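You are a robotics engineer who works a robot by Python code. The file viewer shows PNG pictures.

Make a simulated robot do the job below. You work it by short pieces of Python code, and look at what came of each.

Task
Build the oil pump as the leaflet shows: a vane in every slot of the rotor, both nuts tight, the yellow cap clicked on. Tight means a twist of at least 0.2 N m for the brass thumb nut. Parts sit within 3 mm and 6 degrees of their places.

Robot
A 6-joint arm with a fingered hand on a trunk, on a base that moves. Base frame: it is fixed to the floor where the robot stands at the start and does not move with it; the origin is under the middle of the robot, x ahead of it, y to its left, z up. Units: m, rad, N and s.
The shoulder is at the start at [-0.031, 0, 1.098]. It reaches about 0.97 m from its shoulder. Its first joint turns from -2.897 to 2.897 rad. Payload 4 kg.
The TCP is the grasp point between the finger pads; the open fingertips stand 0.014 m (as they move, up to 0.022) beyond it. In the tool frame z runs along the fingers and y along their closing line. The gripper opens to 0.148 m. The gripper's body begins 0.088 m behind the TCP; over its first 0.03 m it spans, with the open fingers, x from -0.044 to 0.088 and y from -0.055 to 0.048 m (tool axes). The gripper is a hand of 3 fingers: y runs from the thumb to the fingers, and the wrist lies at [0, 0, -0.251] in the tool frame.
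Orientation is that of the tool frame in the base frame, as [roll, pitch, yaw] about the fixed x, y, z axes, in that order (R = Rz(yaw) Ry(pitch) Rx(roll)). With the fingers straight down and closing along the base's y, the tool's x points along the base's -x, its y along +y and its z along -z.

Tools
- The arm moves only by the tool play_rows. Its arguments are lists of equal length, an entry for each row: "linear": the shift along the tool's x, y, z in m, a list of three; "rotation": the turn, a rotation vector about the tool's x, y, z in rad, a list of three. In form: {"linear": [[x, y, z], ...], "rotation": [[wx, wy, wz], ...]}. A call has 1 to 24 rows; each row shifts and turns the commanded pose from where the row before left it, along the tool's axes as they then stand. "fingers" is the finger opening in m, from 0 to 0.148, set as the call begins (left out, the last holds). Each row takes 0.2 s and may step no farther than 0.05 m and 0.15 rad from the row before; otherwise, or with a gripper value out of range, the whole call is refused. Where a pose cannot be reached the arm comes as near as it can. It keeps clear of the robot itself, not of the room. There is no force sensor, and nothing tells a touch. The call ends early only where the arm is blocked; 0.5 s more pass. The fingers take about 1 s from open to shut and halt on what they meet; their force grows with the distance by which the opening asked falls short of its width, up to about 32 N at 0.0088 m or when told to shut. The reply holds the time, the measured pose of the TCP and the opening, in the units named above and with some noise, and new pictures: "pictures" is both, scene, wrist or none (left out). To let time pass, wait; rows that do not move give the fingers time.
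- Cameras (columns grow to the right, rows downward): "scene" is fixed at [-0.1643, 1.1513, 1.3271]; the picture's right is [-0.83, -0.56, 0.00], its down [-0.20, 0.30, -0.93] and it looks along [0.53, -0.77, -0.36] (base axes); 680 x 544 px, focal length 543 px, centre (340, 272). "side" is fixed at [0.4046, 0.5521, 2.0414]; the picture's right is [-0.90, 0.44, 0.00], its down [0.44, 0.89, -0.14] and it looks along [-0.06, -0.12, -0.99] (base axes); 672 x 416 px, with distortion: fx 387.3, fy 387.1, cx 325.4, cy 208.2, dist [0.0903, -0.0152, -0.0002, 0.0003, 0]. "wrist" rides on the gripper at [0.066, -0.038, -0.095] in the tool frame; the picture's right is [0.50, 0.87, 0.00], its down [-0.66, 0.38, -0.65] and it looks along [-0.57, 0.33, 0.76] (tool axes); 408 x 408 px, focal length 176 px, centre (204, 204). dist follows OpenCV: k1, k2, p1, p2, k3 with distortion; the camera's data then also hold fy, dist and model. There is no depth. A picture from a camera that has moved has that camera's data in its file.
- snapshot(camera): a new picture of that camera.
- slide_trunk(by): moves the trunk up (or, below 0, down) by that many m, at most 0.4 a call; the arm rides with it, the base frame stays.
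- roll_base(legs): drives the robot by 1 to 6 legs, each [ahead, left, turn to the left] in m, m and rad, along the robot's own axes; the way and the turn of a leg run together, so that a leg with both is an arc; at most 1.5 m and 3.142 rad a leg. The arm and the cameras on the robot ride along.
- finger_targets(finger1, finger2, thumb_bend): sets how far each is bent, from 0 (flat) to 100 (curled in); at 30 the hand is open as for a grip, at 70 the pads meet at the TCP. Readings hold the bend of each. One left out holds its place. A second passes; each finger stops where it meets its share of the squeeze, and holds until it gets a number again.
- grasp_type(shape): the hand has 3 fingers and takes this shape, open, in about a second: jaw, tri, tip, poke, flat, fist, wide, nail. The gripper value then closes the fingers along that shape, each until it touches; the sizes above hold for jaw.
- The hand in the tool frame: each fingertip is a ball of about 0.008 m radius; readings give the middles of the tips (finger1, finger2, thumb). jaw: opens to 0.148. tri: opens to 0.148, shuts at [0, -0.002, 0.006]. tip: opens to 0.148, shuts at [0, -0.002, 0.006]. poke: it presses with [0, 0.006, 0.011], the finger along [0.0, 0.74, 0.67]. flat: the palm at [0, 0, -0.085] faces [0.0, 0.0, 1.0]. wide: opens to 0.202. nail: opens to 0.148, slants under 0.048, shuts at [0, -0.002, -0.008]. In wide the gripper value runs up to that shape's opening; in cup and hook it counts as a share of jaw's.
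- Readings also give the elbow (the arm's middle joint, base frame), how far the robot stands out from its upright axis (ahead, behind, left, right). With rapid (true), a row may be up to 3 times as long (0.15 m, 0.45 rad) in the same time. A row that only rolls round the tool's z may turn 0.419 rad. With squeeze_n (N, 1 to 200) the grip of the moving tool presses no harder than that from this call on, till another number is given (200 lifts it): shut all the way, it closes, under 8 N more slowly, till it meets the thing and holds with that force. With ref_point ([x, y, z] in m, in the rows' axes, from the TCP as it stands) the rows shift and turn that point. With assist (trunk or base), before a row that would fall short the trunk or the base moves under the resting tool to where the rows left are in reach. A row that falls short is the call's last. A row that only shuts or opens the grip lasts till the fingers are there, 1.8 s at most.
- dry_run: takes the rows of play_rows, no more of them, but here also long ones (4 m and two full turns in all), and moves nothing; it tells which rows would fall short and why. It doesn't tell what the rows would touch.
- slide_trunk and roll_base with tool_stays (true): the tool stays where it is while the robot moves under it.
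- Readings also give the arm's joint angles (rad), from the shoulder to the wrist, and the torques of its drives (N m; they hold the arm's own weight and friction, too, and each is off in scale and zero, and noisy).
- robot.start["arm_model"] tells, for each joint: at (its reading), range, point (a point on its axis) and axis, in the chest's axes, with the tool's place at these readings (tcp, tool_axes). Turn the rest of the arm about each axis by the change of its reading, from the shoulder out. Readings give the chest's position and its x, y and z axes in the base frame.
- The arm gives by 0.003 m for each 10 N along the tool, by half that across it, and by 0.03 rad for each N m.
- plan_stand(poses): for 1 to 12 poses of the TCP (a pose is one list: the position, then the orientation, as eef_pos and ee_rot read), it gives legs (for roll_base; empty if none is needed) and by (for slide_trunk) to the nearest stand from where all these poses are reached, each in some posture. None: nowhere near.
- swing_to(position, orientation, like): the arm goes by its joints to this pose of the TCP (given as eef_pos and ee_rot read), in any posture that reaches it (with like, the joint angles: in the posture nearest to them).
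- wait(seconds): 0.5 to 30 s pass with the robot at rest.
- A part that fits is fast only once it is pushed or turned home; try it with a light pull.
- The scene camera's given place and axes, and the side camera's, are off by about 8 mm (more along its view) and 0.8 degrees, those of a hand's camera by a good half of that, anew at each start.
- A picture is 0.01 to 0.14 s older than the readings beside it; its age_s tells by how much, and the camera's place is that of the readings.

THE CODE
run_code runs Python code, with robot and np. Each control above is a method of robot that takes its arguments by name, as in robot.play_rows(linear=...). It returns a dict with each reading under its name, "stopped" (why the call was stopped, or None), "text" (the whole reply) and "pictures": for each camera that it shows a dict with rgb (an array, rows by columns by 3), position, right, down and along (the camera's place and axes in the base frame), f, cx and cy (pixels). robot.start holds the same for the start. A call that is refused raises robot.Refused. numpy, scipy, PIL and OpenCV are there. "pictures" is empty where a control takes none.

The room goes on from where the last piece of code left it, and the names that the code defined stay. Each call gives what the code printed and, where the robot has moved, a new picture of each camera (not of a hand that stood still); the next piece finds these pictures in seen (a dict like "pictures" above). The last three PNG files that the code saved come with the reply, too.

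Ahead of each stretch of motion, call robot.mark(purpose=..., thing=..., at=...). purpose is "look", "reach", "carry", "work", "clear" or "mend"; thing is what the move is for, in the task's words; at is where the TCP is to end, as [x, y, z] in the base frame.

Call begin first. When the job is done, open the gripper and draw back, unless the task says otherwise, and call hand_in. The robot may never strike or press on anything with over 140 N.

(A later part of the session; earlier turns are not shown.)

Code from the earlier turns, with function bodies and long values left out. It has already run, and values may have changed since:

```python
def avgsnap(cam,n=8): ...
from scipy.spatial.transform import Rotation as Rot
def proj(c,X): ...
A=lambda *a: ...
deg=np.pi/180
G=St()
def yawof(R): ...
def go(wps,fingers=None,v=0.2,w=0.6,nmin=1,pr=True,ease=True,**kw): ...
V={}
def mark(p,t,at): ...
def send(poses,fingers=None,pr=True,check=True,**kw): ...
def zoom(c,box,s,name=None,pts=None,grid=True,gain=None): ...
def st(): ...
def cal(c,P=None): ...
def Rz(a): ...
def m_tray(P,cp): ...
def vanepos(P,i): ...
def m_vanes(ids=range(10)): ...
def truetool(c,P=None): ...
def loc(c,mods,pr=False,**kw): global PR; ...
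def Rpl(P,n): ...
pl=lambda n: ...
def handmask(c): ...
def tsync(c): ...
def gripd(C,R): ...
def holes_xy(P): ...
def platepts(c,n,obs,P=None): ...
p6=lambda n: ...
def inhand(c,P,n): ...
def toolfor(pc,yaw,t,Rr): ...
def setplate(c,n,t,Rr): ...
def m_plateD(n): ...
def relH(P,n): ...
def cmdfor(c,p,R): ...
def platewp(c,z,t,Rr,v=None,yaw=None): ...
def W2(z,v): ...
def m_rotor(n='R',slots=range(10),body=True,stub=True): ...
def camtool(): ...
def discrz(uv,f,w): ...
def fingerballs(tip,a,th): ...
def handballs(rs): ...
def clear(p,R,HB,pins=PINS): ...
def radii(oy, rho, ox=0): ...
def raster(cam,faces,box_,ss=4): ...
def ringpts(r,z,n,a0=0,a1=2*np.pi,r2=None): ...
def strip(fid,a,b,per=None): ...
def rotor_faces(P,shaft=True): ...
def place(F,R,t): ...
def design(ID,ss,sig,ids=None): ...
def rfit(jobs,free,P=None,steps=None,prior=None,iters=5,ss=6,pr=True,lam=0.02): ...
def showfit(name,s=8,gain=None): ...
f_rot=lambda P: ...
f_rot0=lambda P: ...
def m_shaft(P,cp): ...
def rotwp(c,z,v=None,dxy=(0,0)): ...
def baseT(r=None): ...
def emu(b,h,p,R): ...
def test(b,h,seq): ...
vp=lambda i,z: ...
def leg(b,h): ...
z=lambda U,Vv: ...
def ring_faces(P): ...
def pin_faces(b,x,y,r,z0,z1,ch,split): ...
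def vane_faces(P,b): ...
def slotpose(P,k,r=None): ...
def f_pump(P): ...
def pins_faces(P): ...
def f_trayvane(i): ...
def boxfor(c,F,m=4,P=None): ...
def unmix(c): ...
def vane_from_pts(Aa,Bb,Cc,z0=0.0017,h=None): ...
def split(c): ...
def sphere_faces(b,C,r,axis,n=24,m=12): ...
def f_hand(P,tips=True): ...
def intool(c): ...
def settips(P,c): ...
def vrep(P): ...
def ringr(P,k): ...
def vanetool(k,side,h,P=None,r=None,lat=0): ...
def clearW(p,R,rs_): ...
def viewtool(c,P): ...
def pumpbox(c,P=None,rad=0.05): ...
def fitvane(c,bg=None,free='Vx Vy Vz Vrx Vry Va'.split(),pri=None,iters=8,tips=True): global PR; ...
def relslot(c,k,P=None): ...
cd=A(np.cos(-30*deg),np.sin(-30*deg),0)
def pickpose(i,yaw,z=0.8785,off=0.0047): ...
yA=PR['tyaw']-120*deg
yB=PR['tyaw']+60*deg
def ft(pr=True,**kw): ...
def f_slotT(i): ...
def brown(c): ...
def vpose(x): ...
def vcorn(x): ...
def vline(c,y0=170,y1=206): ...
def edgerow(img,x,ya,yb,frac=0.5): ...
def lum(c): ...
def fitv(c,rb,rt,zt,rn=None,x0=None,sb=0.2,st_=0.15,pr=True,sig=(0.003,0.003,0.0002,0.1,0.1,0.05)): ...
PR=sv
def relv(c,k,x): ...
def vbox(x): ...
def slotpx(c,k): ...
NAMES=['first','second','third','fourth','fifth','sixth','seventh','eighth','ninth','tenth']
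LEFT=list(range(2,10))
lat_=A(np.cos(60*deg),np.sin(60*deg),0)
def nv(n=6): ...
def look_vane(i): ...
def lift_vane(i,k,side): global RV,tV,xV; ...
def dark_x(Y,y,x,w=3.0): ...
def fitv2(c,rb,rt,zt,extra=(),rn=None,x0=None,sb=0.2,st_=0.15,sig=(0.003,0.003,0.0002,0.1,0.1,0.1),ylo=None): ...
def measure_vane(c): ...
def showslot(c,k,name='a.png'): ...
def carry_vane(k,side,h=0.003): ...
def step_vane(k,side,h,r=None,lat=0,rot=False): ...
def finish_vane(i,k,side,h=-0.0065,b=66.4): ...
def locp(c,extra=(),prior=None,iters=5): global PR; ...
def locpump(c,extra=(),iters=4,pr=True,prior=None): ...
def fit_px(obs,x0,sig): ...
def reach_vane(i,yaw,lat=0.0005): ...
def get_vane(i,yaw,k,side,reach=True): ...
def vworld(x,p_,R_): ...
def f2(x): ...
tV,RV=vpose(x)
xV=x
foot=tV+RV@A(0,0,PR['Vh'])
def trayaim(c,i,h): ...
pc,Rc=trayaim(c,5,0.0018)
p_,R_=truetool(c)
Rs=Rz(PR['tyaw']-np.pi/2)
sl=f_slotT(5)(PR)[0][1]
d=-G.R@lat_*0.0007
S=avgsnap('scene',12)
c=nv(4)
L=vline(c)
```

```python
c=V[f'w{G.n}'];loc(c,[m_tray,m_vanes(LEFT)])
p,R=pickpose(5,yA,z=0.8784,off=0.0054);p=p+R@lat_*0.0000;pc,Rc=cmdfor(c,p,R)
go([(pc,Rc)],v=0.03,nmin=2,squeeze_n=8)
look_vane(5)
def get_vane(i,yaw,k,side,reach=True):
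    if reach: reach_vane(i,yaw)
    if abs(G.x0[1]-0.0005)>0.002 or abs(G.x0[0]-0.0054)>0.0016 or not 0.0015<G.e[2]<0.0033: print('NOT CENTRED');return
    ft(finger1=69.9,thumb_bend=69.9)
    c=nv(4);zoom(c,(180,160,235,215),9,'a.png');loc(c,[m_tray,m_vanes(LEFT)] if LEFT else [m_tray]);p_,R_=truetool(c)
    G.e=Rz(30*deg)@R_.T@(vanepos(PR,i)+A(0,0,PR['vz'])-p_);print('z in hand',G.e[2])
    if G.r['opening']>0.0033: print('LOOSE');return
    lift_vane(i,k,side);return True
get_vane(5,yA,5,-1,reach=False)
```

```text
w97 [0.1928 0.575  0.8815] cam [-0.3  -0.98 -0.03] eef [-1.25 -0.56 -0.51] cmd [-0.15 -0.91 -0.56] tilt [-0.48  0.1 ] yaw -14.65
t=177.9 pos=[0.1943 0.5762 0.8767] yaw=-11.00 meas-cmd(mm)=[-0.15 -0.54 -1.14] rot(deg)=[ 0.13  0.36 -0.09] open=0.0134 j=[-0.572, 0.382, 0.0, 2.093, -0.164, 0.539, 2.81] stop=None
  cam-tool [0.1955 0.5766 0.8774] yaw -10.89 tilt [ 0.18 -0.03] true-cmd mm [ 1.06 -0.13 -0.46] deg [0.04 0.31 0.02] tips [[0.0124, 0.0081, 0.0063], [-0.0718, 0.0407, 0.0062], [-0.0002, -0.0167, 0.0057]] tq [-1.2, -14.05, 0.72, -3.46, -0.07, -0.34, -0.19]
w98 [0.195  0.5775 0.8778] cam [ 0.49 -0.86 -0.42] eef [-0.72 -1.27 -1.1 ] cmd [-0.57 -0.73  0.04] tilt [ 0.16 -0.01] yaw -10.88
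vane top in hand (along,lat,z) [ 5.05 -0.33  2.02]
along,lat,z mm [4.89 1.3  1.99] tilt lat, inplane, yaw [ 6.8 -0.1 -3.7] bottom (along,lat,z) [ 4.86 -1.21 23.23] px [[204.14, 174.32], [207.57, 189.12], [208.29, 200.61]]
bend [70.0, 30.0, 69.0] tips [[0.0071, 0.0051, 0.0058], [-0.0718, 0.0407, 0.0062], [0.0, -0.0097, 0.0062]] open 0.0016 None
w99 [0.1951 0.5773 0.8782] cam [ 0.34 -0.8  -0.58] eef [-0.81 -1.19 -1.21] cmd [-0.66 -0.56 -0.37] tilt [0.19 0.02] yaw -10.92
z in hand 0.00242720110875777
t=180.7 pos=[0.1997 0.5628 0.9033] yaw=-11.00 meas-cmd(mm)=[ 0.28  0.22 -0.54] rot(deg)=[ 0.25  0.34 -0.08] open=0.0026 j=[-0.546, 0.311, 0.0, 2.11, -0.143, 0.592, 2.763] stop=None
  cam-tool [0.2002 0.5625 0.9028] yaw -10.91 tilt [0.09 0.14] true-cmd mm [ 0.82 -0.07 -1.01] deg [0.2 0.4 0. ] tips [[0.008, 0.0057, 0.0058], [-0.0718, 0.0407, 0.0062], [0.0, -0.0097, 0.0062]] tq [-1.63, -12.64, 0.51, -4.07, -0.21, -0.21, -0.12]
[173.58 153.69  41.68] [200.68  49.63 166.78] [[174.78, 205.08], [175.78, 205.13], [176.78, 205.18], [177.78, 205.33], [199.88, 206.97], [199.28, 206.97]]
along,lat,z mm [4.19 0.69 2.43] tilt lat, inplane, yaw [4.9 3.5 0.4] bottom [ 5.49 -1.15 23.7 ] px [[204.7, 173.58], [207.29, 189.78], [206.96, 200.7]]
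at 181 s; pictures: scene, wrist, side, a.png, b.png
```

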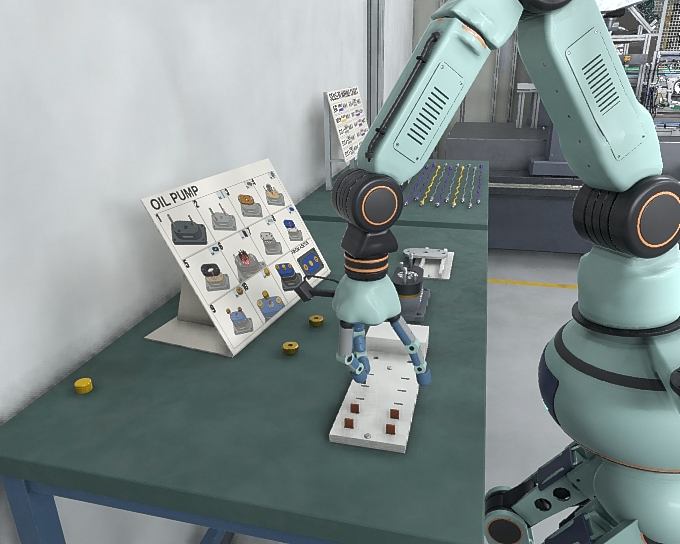

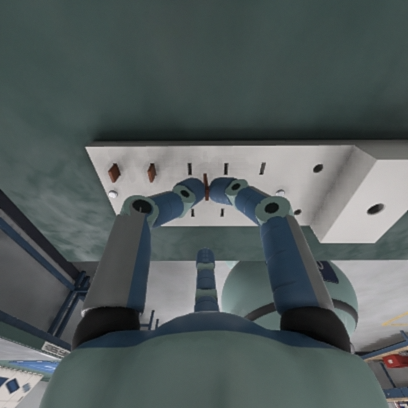

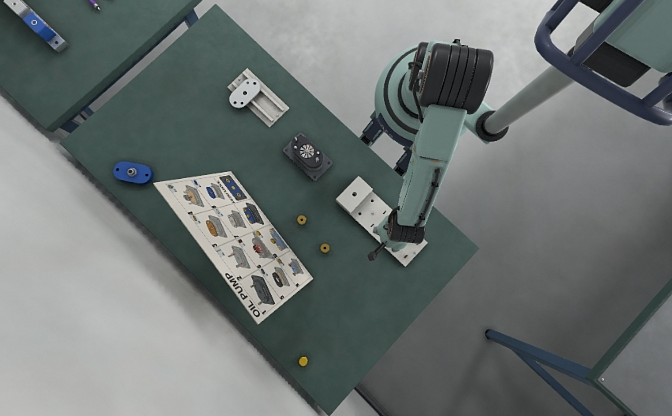

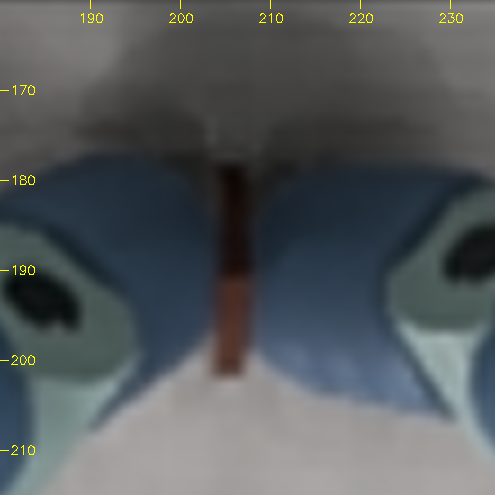

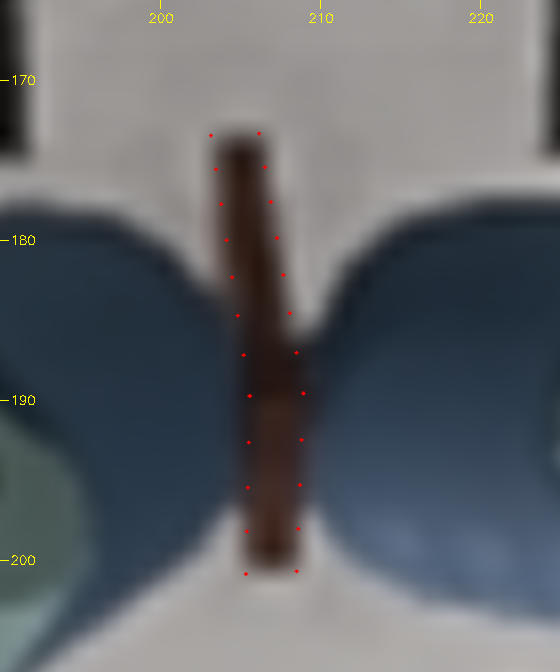

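```python
G.off=A(0.0017,-0.0001,-0.0009)
c=carry_vane(5,-1,h=0.003)
def prof(c,rows=range(170,204),x0=200):
    Y=lum(c);B=brown(c);print(np.arange(x0,x0+12)+0.5)
    for y in rows: print(y+0.5,Y[y,x0:x0+12].round().astype(int),B[y,x0+2:x0+11].round().astype(int))
zoom(c,(193,166,219,206),20,'b.png',gain=(0,130))
```

```text
[0.3086 0.2123 0.9456] 80.11560747232268 [ 5.8341 -1.5688] clear [np.float64(4.8), np.float64(5.2), np.float64(5.8)]
t=184.4 pos=[0.3078 0.213  0.9449] yaw=80.44 meas-cmd(mm)=[ 0.89  0.6  -1.65] rot(deg)=[0.08 0.26 0.33] open=0.0025 j=[0.426, 0.091, 0.0, 2.292, 0.094, 0.522, 0.009] stop=None
  cam-tool [0.3078 0.2135 0.945 ] yaw 80.59 tilt [ 5.61 -1.39] true-cmd mm [ 0.9   1.14 -1.52] deg [0.13 0.24 0.48] tips [[0.0062, 0.0047, 0.0052], [-0.0709, 0.0405, 0.0063], [0.0006, -0.0122, 0.0057]] tq [0.72, -9.59, 0.63, -4.41, -0.24, -0.25, -0.12]
w101_0=0.00068(0.01) w101_1=0.00082(0.02) w101_2=0.00009(0.05) Ra=1.91158(1.28) rms [11.2] it 2
pump-flange fix mm [-0.03 -0.08 -0.05]
w101 [0.3086 0.2132 0.9456] cam [-0.83  0.38 -0.56] eef [-0.84 -0.15 -0.69] cmd [-1.73 -0.75  0.95] tilt [ 5.61 -1.39] yaw 80.59
slot 5 (r 9.1..23.1): lower [9.1  0.18 2.98] [20.52  0.31  2.94] upper [ 9.18  0.25 24.37] [20.6   0.38 24.33]
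at 184 s; pictures: scene, wrist, side, a.png, b.png
```

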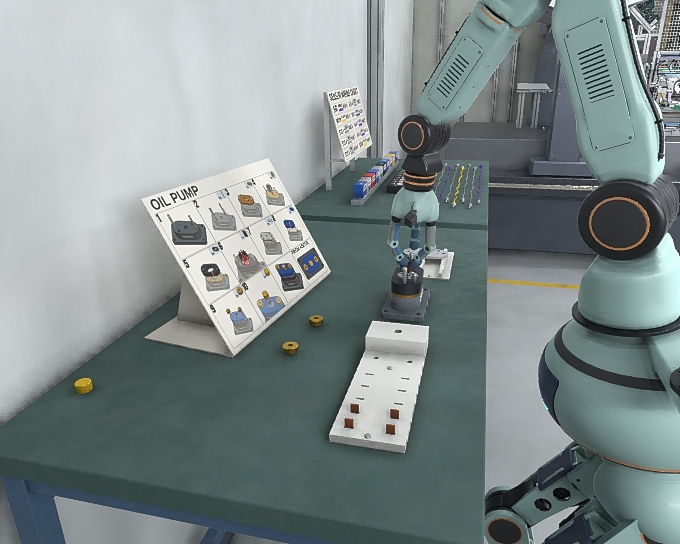

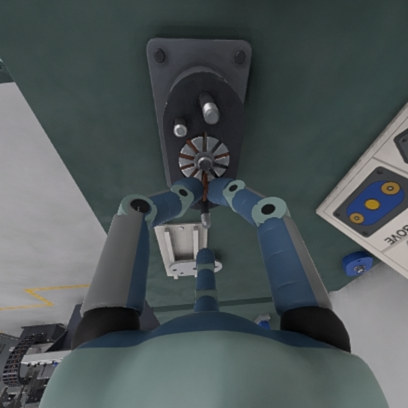

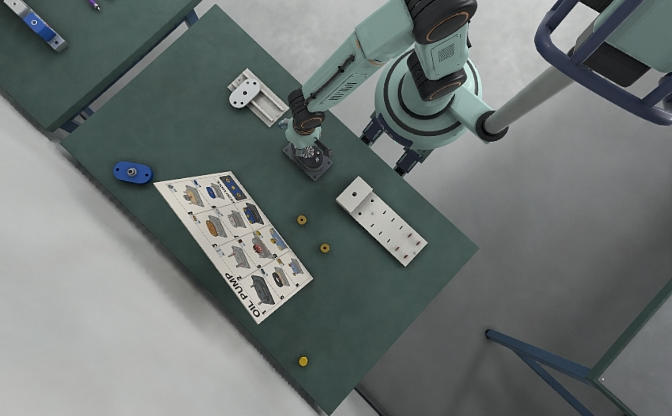

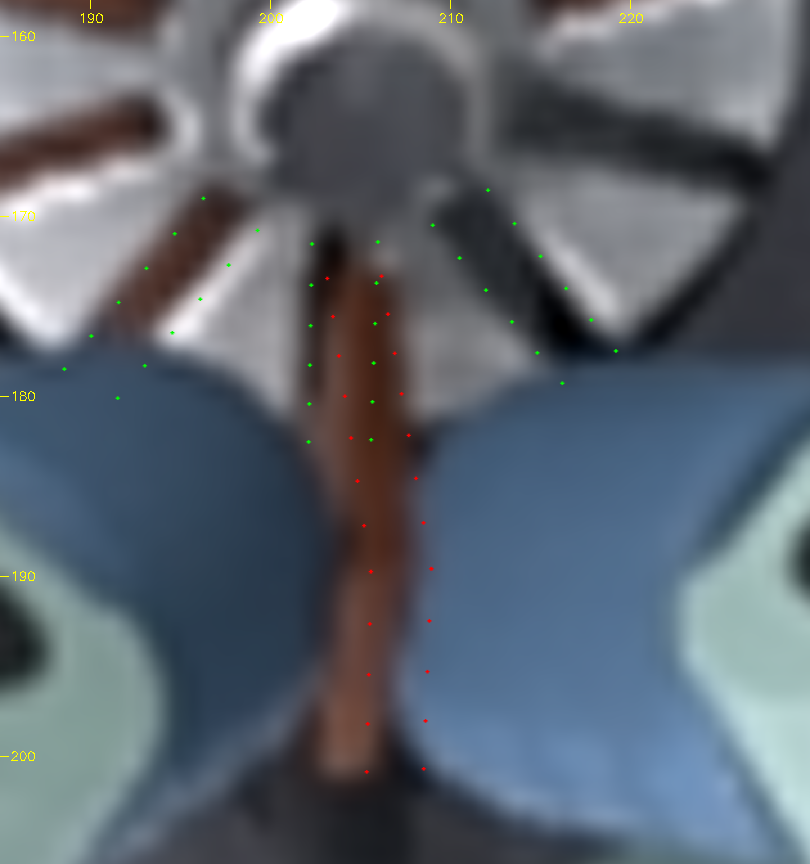

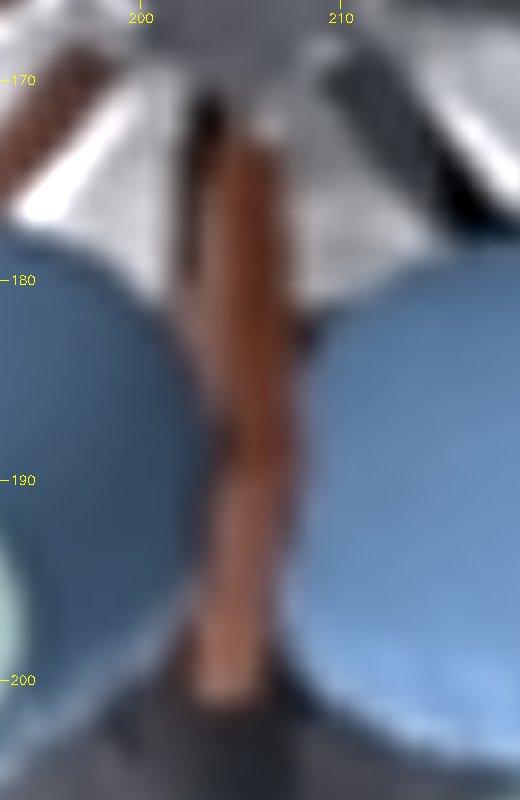

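```python
prof(V['w101'],x0=199)
```

```text
[199.5 200.5 201.5 202.5 203.5 204.5 205.5 206.5 207.5 208.5 209.5 210.5]
170.5 [92 86 85 55 35 45 48 56 58 56 34 25] [ 6  3  7  7  9  6  4  0 -2]
171.5 [113  92  85  40  14  36  50  66  63  61  53  33] [ 5  7 10 14 11  8  3  0  1]
172.5 [102  88  83  35   9  33  52  73  64  61  61  45] [ 3 10 23 27 23 16  8  3  1]
173.5 [89 87 66 24 19 34 35 44 53 59 62 56] [ 8 18 36 45 46 32 16  7  4]
174.5 [95 95 67 24 24 36 30 32 50 60 64 66] [ 8 22 44 58 60 43 24  9  2]
175.5 [99 99 69 28 37 38 30 33 54 70 74 76] [10 25 45 64 65 51 27  9  1]
176.5 [105 104  70  30  44  39  29  34  61  83  86  81] [10 25 46 64 66 50 29 11  4]
177.5 [104 102  71  33  49  41  30  32  56  83  83  81] [12 28 48 62 64 51 30 12  5]
178.5 [105 104  66  32  51  41  30  30  50  79  77  75] [14 31 50 63 66 55 32 15  8]
179.5 [ 87 104  65  34  52  43  31  31  49  79  81  78] [16 35 52 64 67 52 33 14  7]
180.5 [57 83 61 47 51 42 30 31 50 78 80 72] [20 40 54 66 65 51 33 14  5]
181.5 [38 46 50 51 51 41 31 29 35 47 45 50] [17 40 55 62 63 56 39 18  5]
182.5 [38 33 37 52 52 41 32 30 26 25 43 52] [18 38 56 64 64 59 46 22  3]
183.5 [38 35 33 43 50 42 34 32 30 31 50 57] [13 35 53 62 66 61 47 25  2]
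184.5 [38 36 32 35 48 42 35 34 36 46 55 57] [ 7 29 47 61 68 65 50 24 -1]
185.5 [37 35 33 32 43 40 36 35 42 53 57 58] [ 1 17 40 57 67 69 50 19 -1]
186.5 [37 35 33 31 37 36 37 34 39 55 59 60] [-3 11 32 52 64 68 52 22  1]
187.5 [38 36 34 31 30 28 35 33 37 53 59 62] [-6  3 23 46 63 68 56 26  2]
188.5 [37 36 35 30 28 27 35 32 37 52 62 64] [-5  2 24 47 64 70 58 30  5]
189.5 [37 35 35 30 28 34 39 37 41 52 62 65] [-5  3 27 50 67 70 56 28  4]
190.5 [37 37 35 29 31 44 45 41 41 56 64 65] [-5  6 31 54 67 69 52 24  3]
191.5 [37 37 35 29 35 50 47 42 41 61 66 66] [-4  9 35 58 70 66 45 17 -3]
192.5 [37 37 36 30 36 53 48 44 43 61 66 67] [-4 13 41 63 72 60 37 10 -8]
193.5 [38 38 36 32 38 52 48 46 50 62 66 68] [ -4  16  45  65  70  58  29   5 -10]
194.5 [38 38 37 38 43 52 48 48 60 65 67 69] [ -1  18  46  68  71  55  24   0 -10]
195.5 [39 40 42 49 47 52 49 49 67 67 69 70] [  5  23  52  69  70  53  20  -1 -10]
196.5 [41 46 50 50 53 53 50 47 69 72 72 72] [11 33 57 73 68 49 19 -1 -8]
197.5 [47 55 51 40 58 55 52 46 60 75 77 76] [19 42 62 72 64 44 17 -3 -9]
198.5 [57 62 42 34 56 56 51 34 51 74 80 80] [22 44 63 71 60 40 13 -1 -6]
199.5 [55 49 31 35 58 58 49 25 33 65 83 84] [22 40 58 64 52 32 12  1 -4]
200.5 [38 33 27 34 56 54 41 22 18 40 75 84] [21 31 44 49 40 26 12  4  0]
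201.5 [30 32 29 27 32 29 23 18 16 21 43 59] [16 23 27 29 25 14  8  8  6]
202.5 [27 33 30 27 23 20 19 19 22 30 34 36] [11 14 16 16 10  8  6  8  7]
203.5 [30 33 32 29 25 21 20 18 23 35 36 34] [11  8  9  6  5  5  4  5  9]
at 184 s; pictures: none, as the robot has not moved
```

```python
x0=xV.copy();x0[2]=0.0028
xV=fit_px([(0,0,205.7,.15),(0,1,173.0,.25),(1,0,206.3,.2),(1,1,189.3,.4),(2,0,204.2,.15),(2,1,201.2,.2),(3,0,203.8,.4)],x0,(0.002,0.003,0.0005,0.2,0.1,0.3))
tV,RV=vpose(xV);relv(V['w101'],5,xV)
pe,Re=vanetool(5,-1,-0.006);print(yawof(Re)/deg,[round(clearW(pe,Re,[r,0.082,r])*1000,1) for r in(0.0085,0.0125,0.0148)])
o=step_vane(5,-1,0.0008,rot=True,r=0.016)
zoom(V[f'w{G.n}'],(193,166,219,206),20,'b.png',gain=(0,130))
```

```text
along,lat,z mm [ 4.05 -0.77  2.34] tilt lat, inplane, yaw [0.7 5.  7.9] bottom [ 5.92 -1.04 23.65] px [[205.68, 173.31], [206.29, 190.17], [204.22, 200.74]]
slot 5 (r 9.1..23.1): lower [8.71 0.99 3.22] [20.05 -0.3   2.77] upper [ 9.38 -0.5  24.55] [20.72 -1.79 24.1 ]
87.28156162231764 [np.float64(5.3), np.float64(6.5), np.float64(7.5)]
move [ 1.91 -0.11 -2.06]
t=185.3 pos=[0.3096 0.2122 0.9428] yaw=87.03 meas-cmd(mm)=[ 0.77 -0.09 -1.68] rot(deg)=[0.21 0.34 0.2 ] open=0.0025 j=[0.393, 0.119, 0.0, 2.251, -0.016, 0.578, 0.017] stop=None
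  cam-tool [0.3087 0.213  0.9442] yaw 87.13 tilt [ 2.82 -4.08] true-cmd mm [-0.14  0.73 -0.3 ] deg [0.17 0.39 0.29] tips [[0.0062, 0.0047, 0.0052], [-0.071, 0.0405, 0.006], [0.0006, -0.0122, 0.0057]] tq [0.71, -10.68, 0.72, -4.17, -0.18, -0.22, -0.17]
w102_0=0.00109(0.01) w102_1=0.00057(0.02) w102_2=0.00124(0.05) rms [10.0] it 2
pump-flange fix mm [-0.08 -0.04 -0.11]
w102 [0.3103 0.2124 0.9438] cam [-1.56  0.65  0.44] eef [-0.65 -0.17 -0.95] cmd [-1.42 -0.08  0.73] tilt [ 2.82 -4.08] yaw 87.13
slot 5 (r 9.1..23.1): lower [10.79 -0.52  1.03] [22.21 -0.55  1.02] upper [10.81 -0.49 22.42] [22.23 -0.52 22.41]
at 185 s; pictures: scene, wrist, side, a.png, b.png
```

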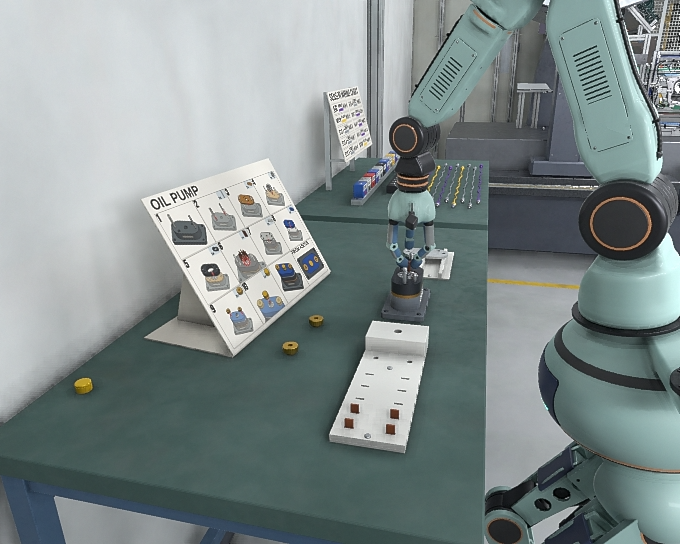

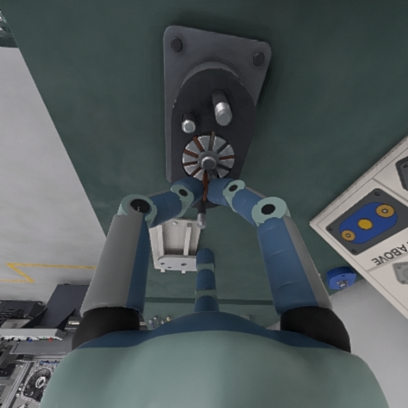

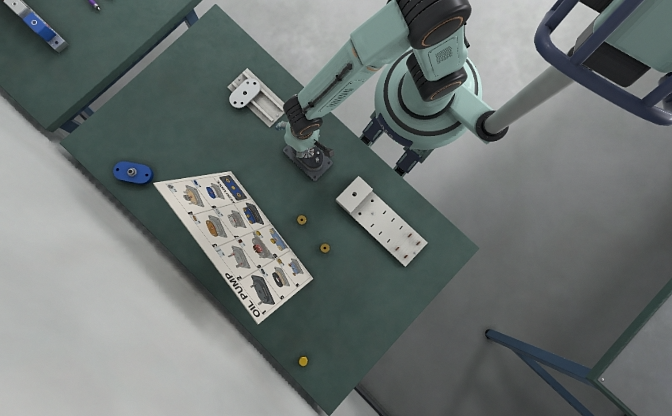

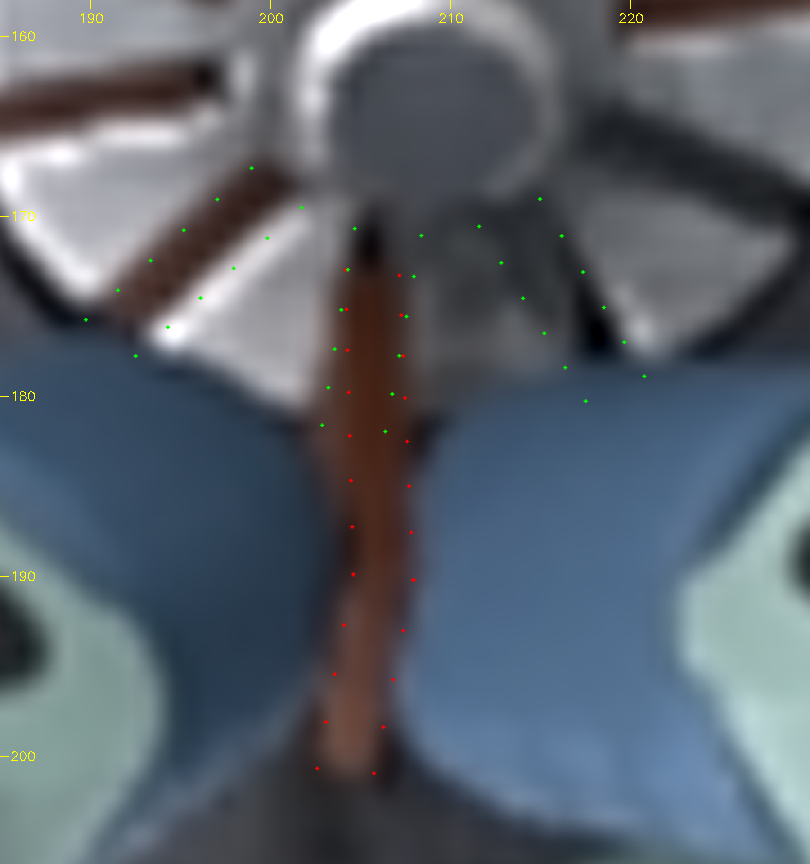

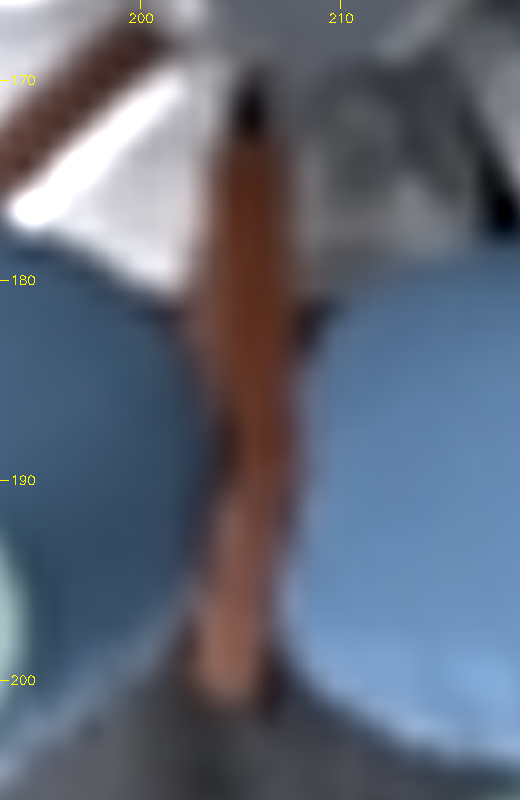

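```python
def insert_vane(i,k,side,h=-0.0025,r=None,lat=0):
    mark('work',NAMES[i]+' vane',vanetool(k,side,-0.006)[0])
    c=V[f'w{G.n}'];p,R=vanetool(k,side,h,r=r,lat=lat);p_,R_=truetool(c);foot=tV+RV@A(0,0,PR['Vh']);p=p+R@foot-R_@foot
    pc,Rc=cmdfor(c,p,R_);d=pc-G.p;print('move',(d*1000).round(2));q=G.p.copy()
    send([(q+d*A(1,1,0.1),G.R),(q+d*A(1,1,0.5),G.R),(pc,G.R)])
    c=nv(8);st();locpump(c,[],iters=3);o=relv(c,k,xV);showslot(c,k);return o
o=insert_vane(5,5,-1,r=0.0162)
```

```text
move [ 0.41  0.46 -3.53]
t=186.1 pos=[0.3093 0.2128 0.9402] yaw=86.86 meas-cmd(mm)=[ 0.07  0.05 -0.76] rot(deg)=[0.32 0.27 0.03] open=0.0025 j=[0.391, 0.127, 0.0, 2.251, -0.016, 0.567, 0.021] stop=None
  cam-tool [0.3111 0.2135 0.9413] yaw 86.91 tilt [ 2.84 -3.97] true-cmd mm [1.92 0.71 0.29] deg [0.29 0.36 0.08] tips [[0.0062, 0.0047, 0.0052], [-0.071, 0.0405, 0.006], [0.0006, -0.0122, 0.0057]] tq [0.17, -10.16, 0.66, -3.69, -0.18, -0.35, -0.15]
w103_0=-0.00033(0.01) w103_1=-0.00024(0.02) w103_2=0.00117(0.05) rms [10.1] it 2
pump-flange fix mm [-0.07 -0.   -0.04]
w103 [0.3112 0.2127 0.9403] cam [-0.02  0.75  0.99] eef [-1.87  0.09 -0.06] cmd [-1.94  0.04  0.7 ] tilt [ 2.84 -3.97] yaw 86.91
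slot 5 (r 9.1..23.1): lower [10.73  0.52 -2.44] [22.15  0.45 -2.48] upper [10.8   0.53 18.95] [22.22  0.45 18.91]
at 186 s; pictures: scene, wrist, side, a.png
```

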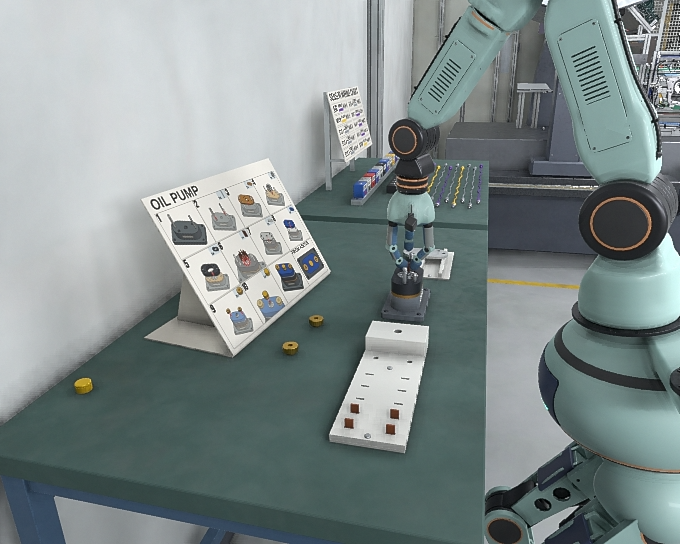

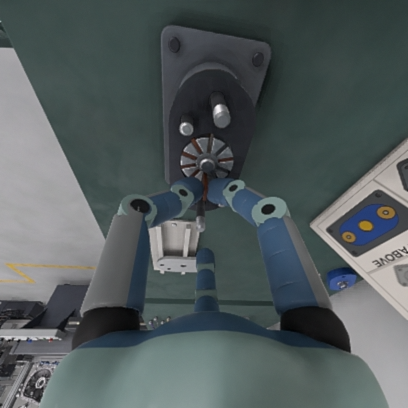

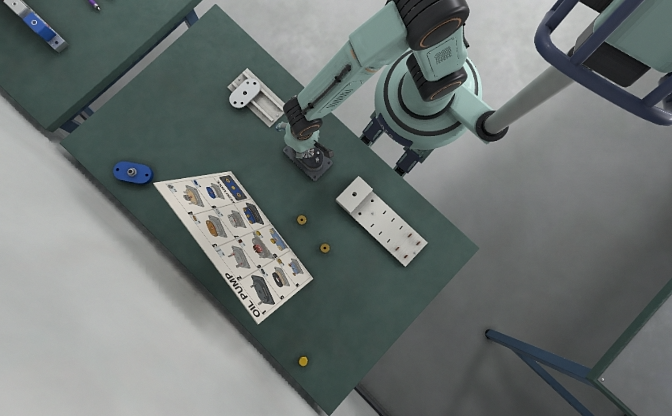

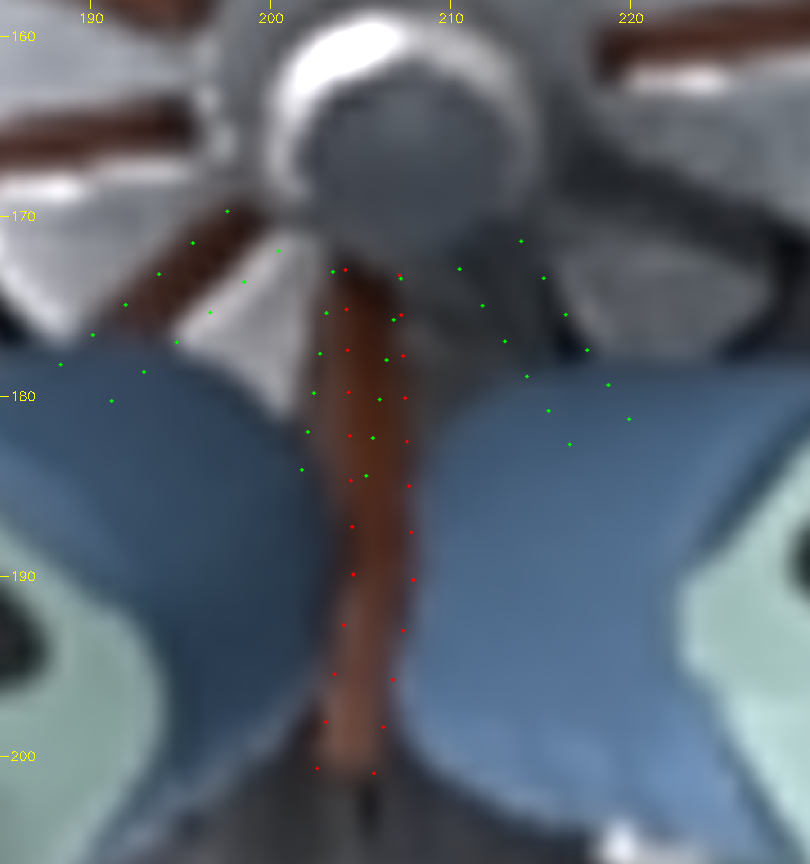

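```python
finish_vane(5,5,-1,h=-0.006)
```

```text
t=186.8 pos=[0.3098 0.2145 0.9357] yaw=86.86 meas-cmd(mm)=[ 1.27  1.22 -1.72] rot(deg)=[0.32 0.27 0.03] open=0.0025 j=[0.389, 0.133, 0.0, 2.257, -0.017, 0.555, 0.024] stop=None
  cam-tool [0.3105 0.2139 0.9364] yaw 86.90 tilt [ 2.92 -3.96] true-cmd mm [ 1.95  0.58 -1.01] deg [0.3  0.27 0.08] tips [[0.0062, 0.0047, 0.0052], [-0.071, 0.0405, 0.006], [0.0006, -0.0122, 0.0057]] tq [-0.12, -10.96, 0.53, -4.02, -0.28, -0.2, -0.13]
bend [66.0, 30.0, 66.0] tips [[0.0136, 0.0064, 0.006], [-0.0705, 0.0401, 0.0058], [-0.0002, -0.0159, 0.0061]] open 0.0117 None
at 188 s; pictures: scene, wrist, side, a.png
```

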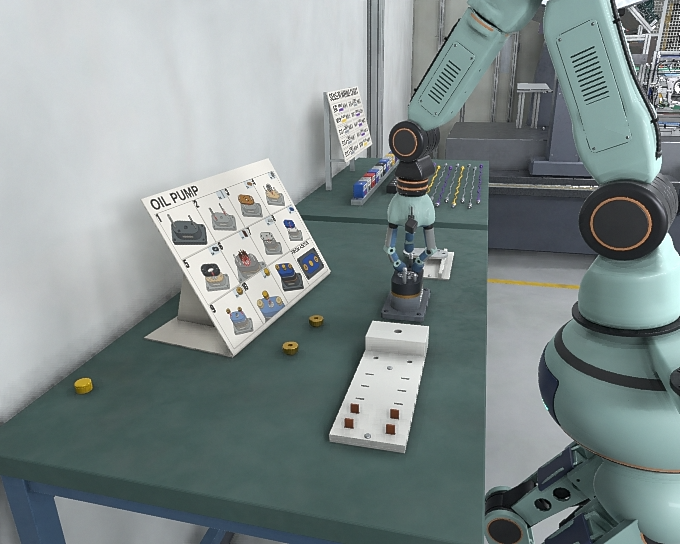

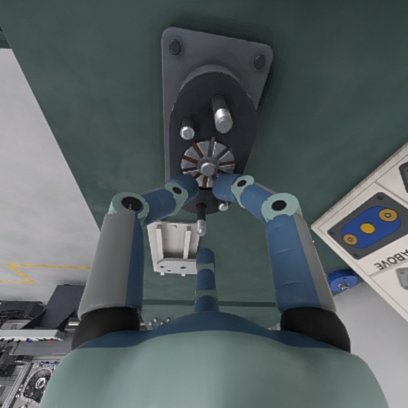

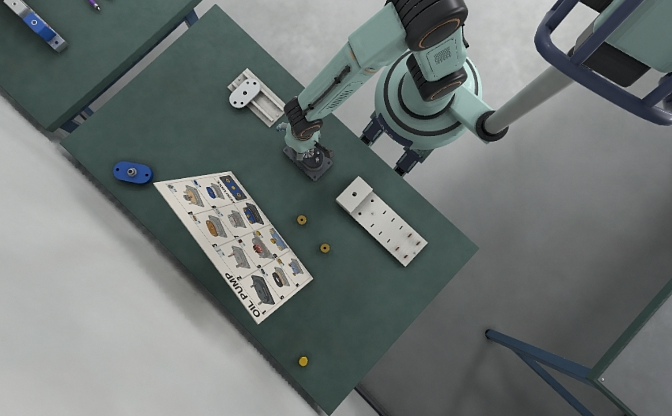

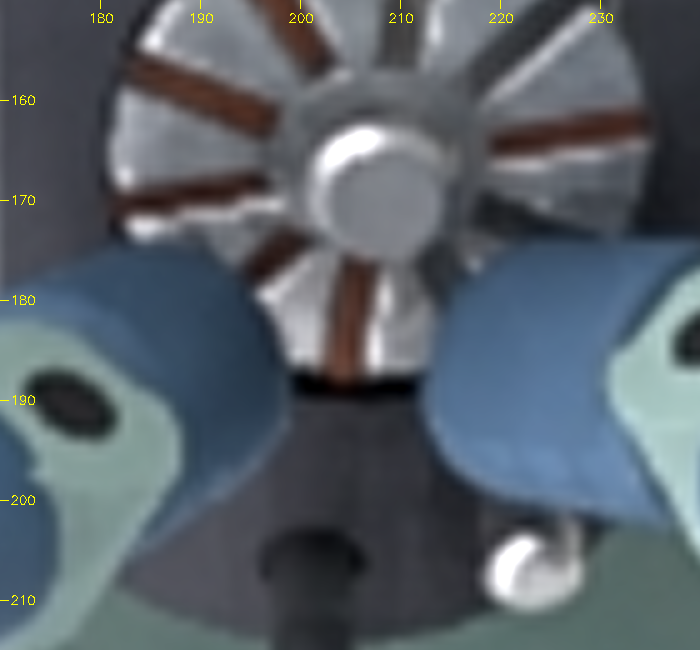

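```python
def reach_vane(i,yaw,lat=0.0005,tilt=0):
    p,R=pickpose(i,yaw,z=0.8784,off=0.0054);p=p-R@lat_*lat
    if tilt:
        ct=p+R@(cd*0.0045+A(0,0,0.0063));R=R@Rot.from_rotvec(lat_*tilt).as_matrix();p=ct-R@(cd*0.0045+A(0,0,0.0063))
    G.pk=(p.copy(),R.copy());p=p-G.offT
    mark('reach',NAMES[i]+' vane',p)
    q=G.p.copy();d=p-q;d[2]=0;d/=np.linalg.norm(d)
    dy=Rot.from_matrix(R@G.R.T).as_rotvec();Rm=Rot.from_rotvec(dy*0.85).as_matrix()@G.R
    go([(q+A(0,0,0.02),None,0.12),(A(q[0],q[1],0.985),None),(A(p[0],p[1],0.965)-d*0.05,Rm),(A(p[0],p[1],0.915),R),(p+A(0,0,0.015),R,0.12),(p,R,0.05)],v=0.22,w=0.7,squeeze_n=8)
    LEFT.remove(i);return look_vane(i)
G.offT=A(0.0002,0.0005,0)
get_vane(6,yB,9,-1)
```

```text
t=191.2 pos=[0.1384 0.5942 0.8779] yaw=169.48 meas-cmd(mm)=[-2.16  0.38 -0.5 ] rot(deg)=[0.14 0.26 0.11] open=0.0121 j=[-0.703, 0.367, 0.0, 2.147, -0.199, 0.518, -0.173] stop=None
  cam-tool [0.1403 0.5934 0.8781] yaw 169.39 tilt [-0.13  0.12] true-cmd mm [-0.21 -0.41 -0.31] deg [0.12 0.13 0.03] tips [[0.0127, 0.0083, 0.0062], [-0.0711, 0.041, 0.0066], [-0.0002, -0.0159, 0.0061]] tq [-1.48, -13.8, 0.64, -2.88, -0.19, -0.3, -0.15]
w105 [0.1395 0.5943 0.8788] cam [ 0.8  -0.91 -0.76] eef [-1.14 -0.11 -0.94] cmd [ 1.01 -0.5  -0.44] tilt [-0.12  0.12] yaw 169.41
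vane top in hand (along,lat,z) [4.25 0.1  3.05]
along,lat,z mm [4.9  0.02 2.92] tilt lat, inplane, yaw [-0.1 -0.4 -0.2] bottom (along,lat,z) [ 4.76  0.06 24.3 ] px [[206.03, 173.71], [206.29, 188.32], [206.23, 199.93]]
bend [69.0, 30.0, 69.0] tips [[0.0091, 0.0048, 0.0059], [-0.0711, 0.041, 0.0066], [0.0, -0.0101, 0.0065]] open 0.0025 None
w106 [0.1398 0.5945 0.8788] cam [ 0.67 -1.04 -0.45] eef [-1.23 -0.3  -0.69] cmd [ 0.72 -0.68 -0.39] tilt [-0.1   0.18] yaw 169.36
z in hand 0.0029935006867130116
t=193.9 pos=[0.1447 0.5791 0.9047] yaw=169.37 meas-cmd(mm)=[-0.83 -0.56  0.3 ] rot(deg)=[ 0.14  0.26 -0.  ] open=0.0019 j=[-0.679, 0.288, 0.0, 2.169, -0.175, 0.569, -0.223] stop=None
  cam-tool [0.146  0.5787 0.9041] yaw 169.31 tilt [-0.08  0.22] true-cmd mm [ 0.44 -1.01 -0.3 ] deg [ 0.22  0.08 -0.06] tips [[0.0076, 0.0037, 0.0056], [-0.0711, 0.041, 0.0066], [-0.0002, -0.0109, 0.0062]] tq [-1.71, -12.18, 0.71, -3.82, -0.24, -0.18, -0.15]
[174.24 160.28  68.8 ] [200.44  30.3  167.67] [[175.44, 205.47], [176.44, 205.37], [177.44, 205.22], [178.44, 205.22], [199.64, 204.36], [199.04, 204.36]]
along,lat,z mm [ 4.26 -1.09  2.99] tilt lat, inplane, yaw [-0.2 -0.1  4.5] bottom [ 4.24 -1.02 24.38] px [[205.3, 174.23], [205.42, 189.0], [204.24, 200.45]]
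at 194 s; pictures: scene, wrist, side, a.png, b.png
```

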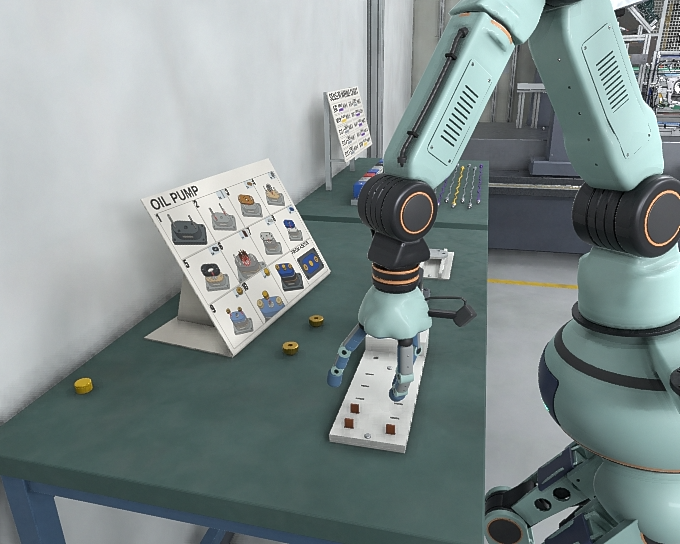

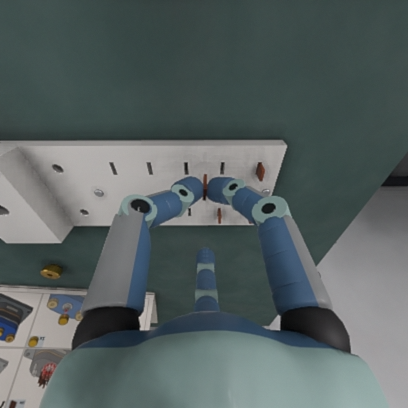

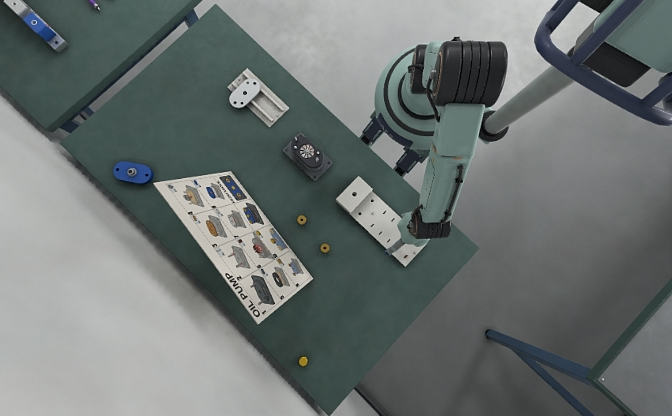

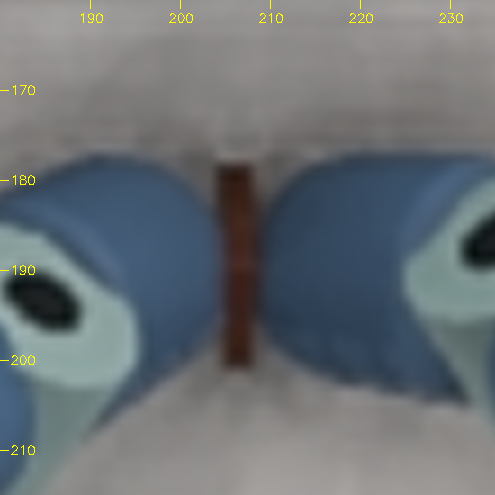

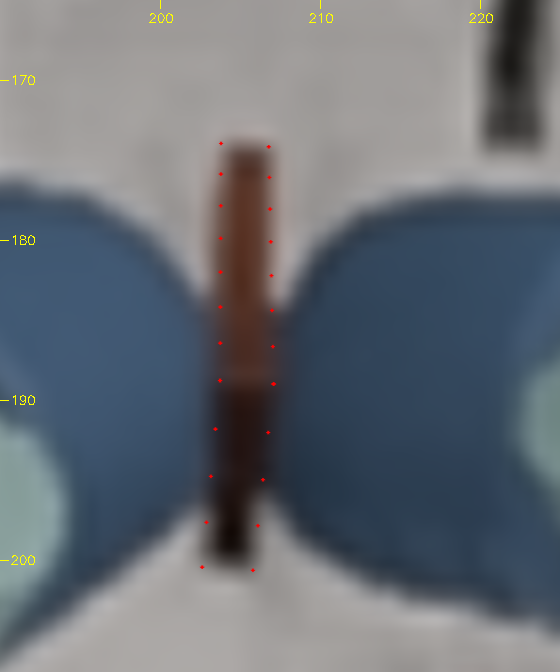

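```python
G.off=A(0.0015,0.0002,-0.0008)
c=carry_vane(9,-1,h=0.003)
zoom(c,(193,166,219,206),20,'b.png',gain=(0,130))
```

```text
[0.307  0.2506 0.946 ] -131.9304915127067 [ 0.1764 -0.1023] clear [np.float64(4.5), np.float64(3.3), np.float64(2.4)]
t=197.0 pos=[0.3067 0.2502 0.945 ] yaw=-131.55 meas-cmd(mm)=[ 1.16 -0.24 -1.82] rot(deg)=[0.12 0.36 0.38] open=0.0021 j=[0.337, 0.131, 0.0, 2.215, 0.086, 0.654, -2.475] stop=None
  cam-tool [0.3078 0.2513 0.9444] yaw -131.66 tilt [-0.18  0.08] true-cmd mm [ 2.24  0.85 -2.37] deg [0.18 0.36 0.27] tips [[0.0076, 0.0037, 0.0056], [-0.0711, 0.041, 0.0066], [-0.0002, -0.0109, 0.0062]] tq [0.28, -11.19, 0.55, -3.79, -0.19, -0.33, -0.12]
w108_0=-0.00032(0.01) w108_1=-0.00069(0.02) w108_2=-0.00127(0.05) Ra=1.91301(1.01) rms [9.0] it 3
pump-flange fix mm [-0.05 -0.09 -0.15]
w108 [0.3078 0.2499 0.945 ] cam [-0.04  1.39 -0.51] eef [-1.12  0.3   0.04] cmd [-2.28  0.53  1.86] tilt [-0.18  0.08] yaw -131.66
slot 9 (r 9.1..22.8): lower [ 9.54 -0.85  1.92] [20.96 -0.81  1.93] upper [ 9.52 -1.   23.31] [20.94 -0.96 23.32]
at 197 s; pictures: scene, wrist, side, a.png, b.png
```

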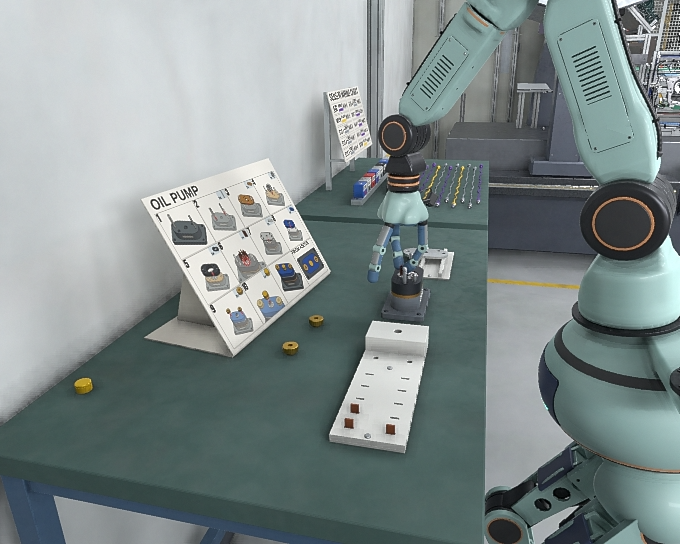

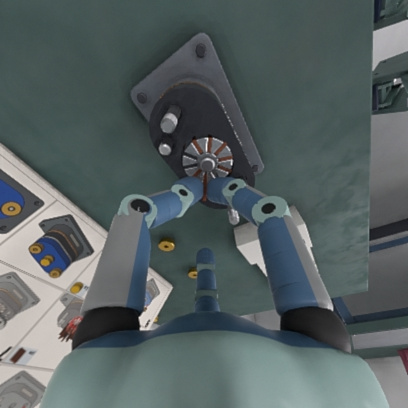

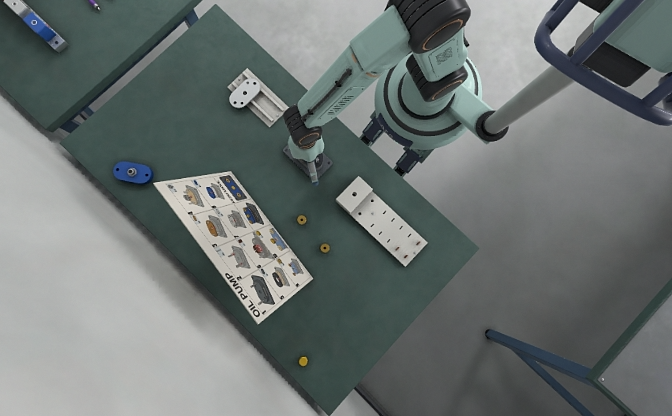

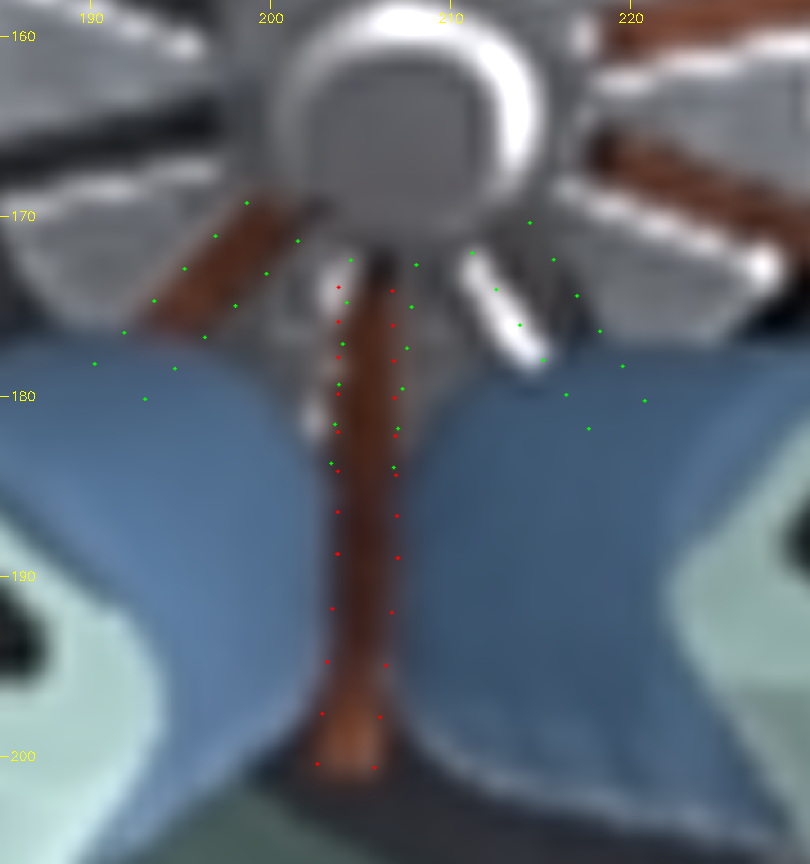

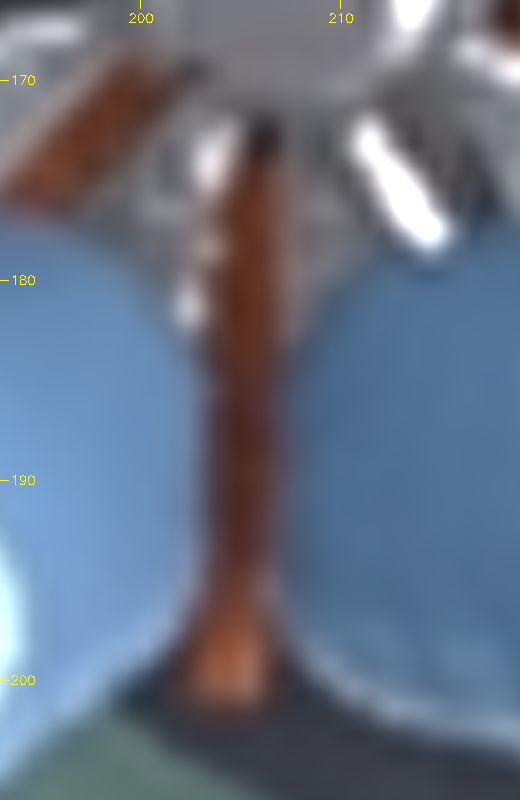

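```python
c=V[f'w{G.n}'];L=vline(c);print(L[4:31].round(2).tolist())
xV=fitv2(c,174.2,200.9,xV[2],x0=xV,sb=0.4,st_=0.4,sig=(0.0005,0.003,0.0002,0.1,0.02,0.03));tV,RV=vpose(xV);relv(c,9,xV)
o=insert_vane(6,9,-1,r=0.0159)
```

```text
[[174.5, 205.64, 46.61], [175.5, 205.66, 59.49], [176.5, 205.62, 62.33], [177.5, 205.53, 64.12], [178.5, 205.46, 61.67], [179.5, 205.41, 63.23], [180.5, 205.45, 61.58], [181.5, 205.45, 61.95], [182.5, 205.44, 64.25], [183.5, 205.48, 63.28], [184.5, 205.39, 61.69], [185.5, 205.28, 60.9], [186.5, 205.23, 61.32], [187.5, 205.35, 61.32], [188.5, 205.42, 60.31], [189.5, 205.34, 56.17], [190.5, 205.32, 56.53], [191.5, 205.22, 59.37], [192.5, 205.13, 59.91], [193.5, 205.08, 60.57], [194.5, 204.94, 63.23], [195.5, 204.7, 69.94], [196.5, 204.62, 74.19], [197.5, 204.57, 78.49], [198.5, 204.52, 82.64], [199.5, 204.49, 80.94], [200.5, 204.45, 65.7]]
along,lat,z mm [ 4.08 -1.08  2.96] tilt lat, inplane, yaw [-0.9  0.2  4.1] bottom [ 4.15 -0.76 24.35] px [[205.56, 174.36], [205.37, 189.24], [204.3, 200.63]]
slot 9 (r 9.1..22.8): lower [ 9.61 -0.63  1.98] [21.03 -0.5   1.94] upper [ 9.7  -1.02 23.37] [21.12 -0.89 23.32]
move [-0.38  0.72 -4.46]
t=197.9 pos=[0.3066 0.2508 0.9412] yaw=-131.55 meas-cmd(mm)=[ 1.44 -0.35 -1.16] rot(deg)=[0.12 0.36 0.38] open=0.0021 j=[0.333, 0.136, 0.0, 2.22, 0.086, 0.642, -2.473] stop=None
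  cam-tool [0.3067 0.25   0.9413] yaw -131.46 tilt [-0.27  0.08] true-cmd mm [ 1.51 -1.2  -1.03] deg [0.18 0.45 0.47] tips [[0.0076, 0.0037, 0.0056], [-0.0711, 0.041, 0.0066], [-0.0002, -0.0109, 0.0062]] tq [0.25, -10.57, 0.75, -3.83, -0.12, -0.32, -0.16]
w109_0=-0.00039(0.01) w109_1=0.00031(0.02) w109_2=0.00098(0.04) rms [10.1] it 2
pump-flange fix mm [-0.02  0.04 -0.52]
w109 [0.3072 0.2507 0.9408] cam [-0.56 -0.78  0.54] eef [-0.63  0.07  0.4 ] cmd [-2.07  0.42  1.56] tilt [-0.27  0.08] yaw -131.47
slot 9 (r 9.1..22.8): lower [10.23  0.18 -2.18] [21.65  0.34 -2.23] upper [10.33 -0.25 19.21] [21.75 -0.08 19.16]
at 198 s; pictures: scene, wrist, side, a.png
```

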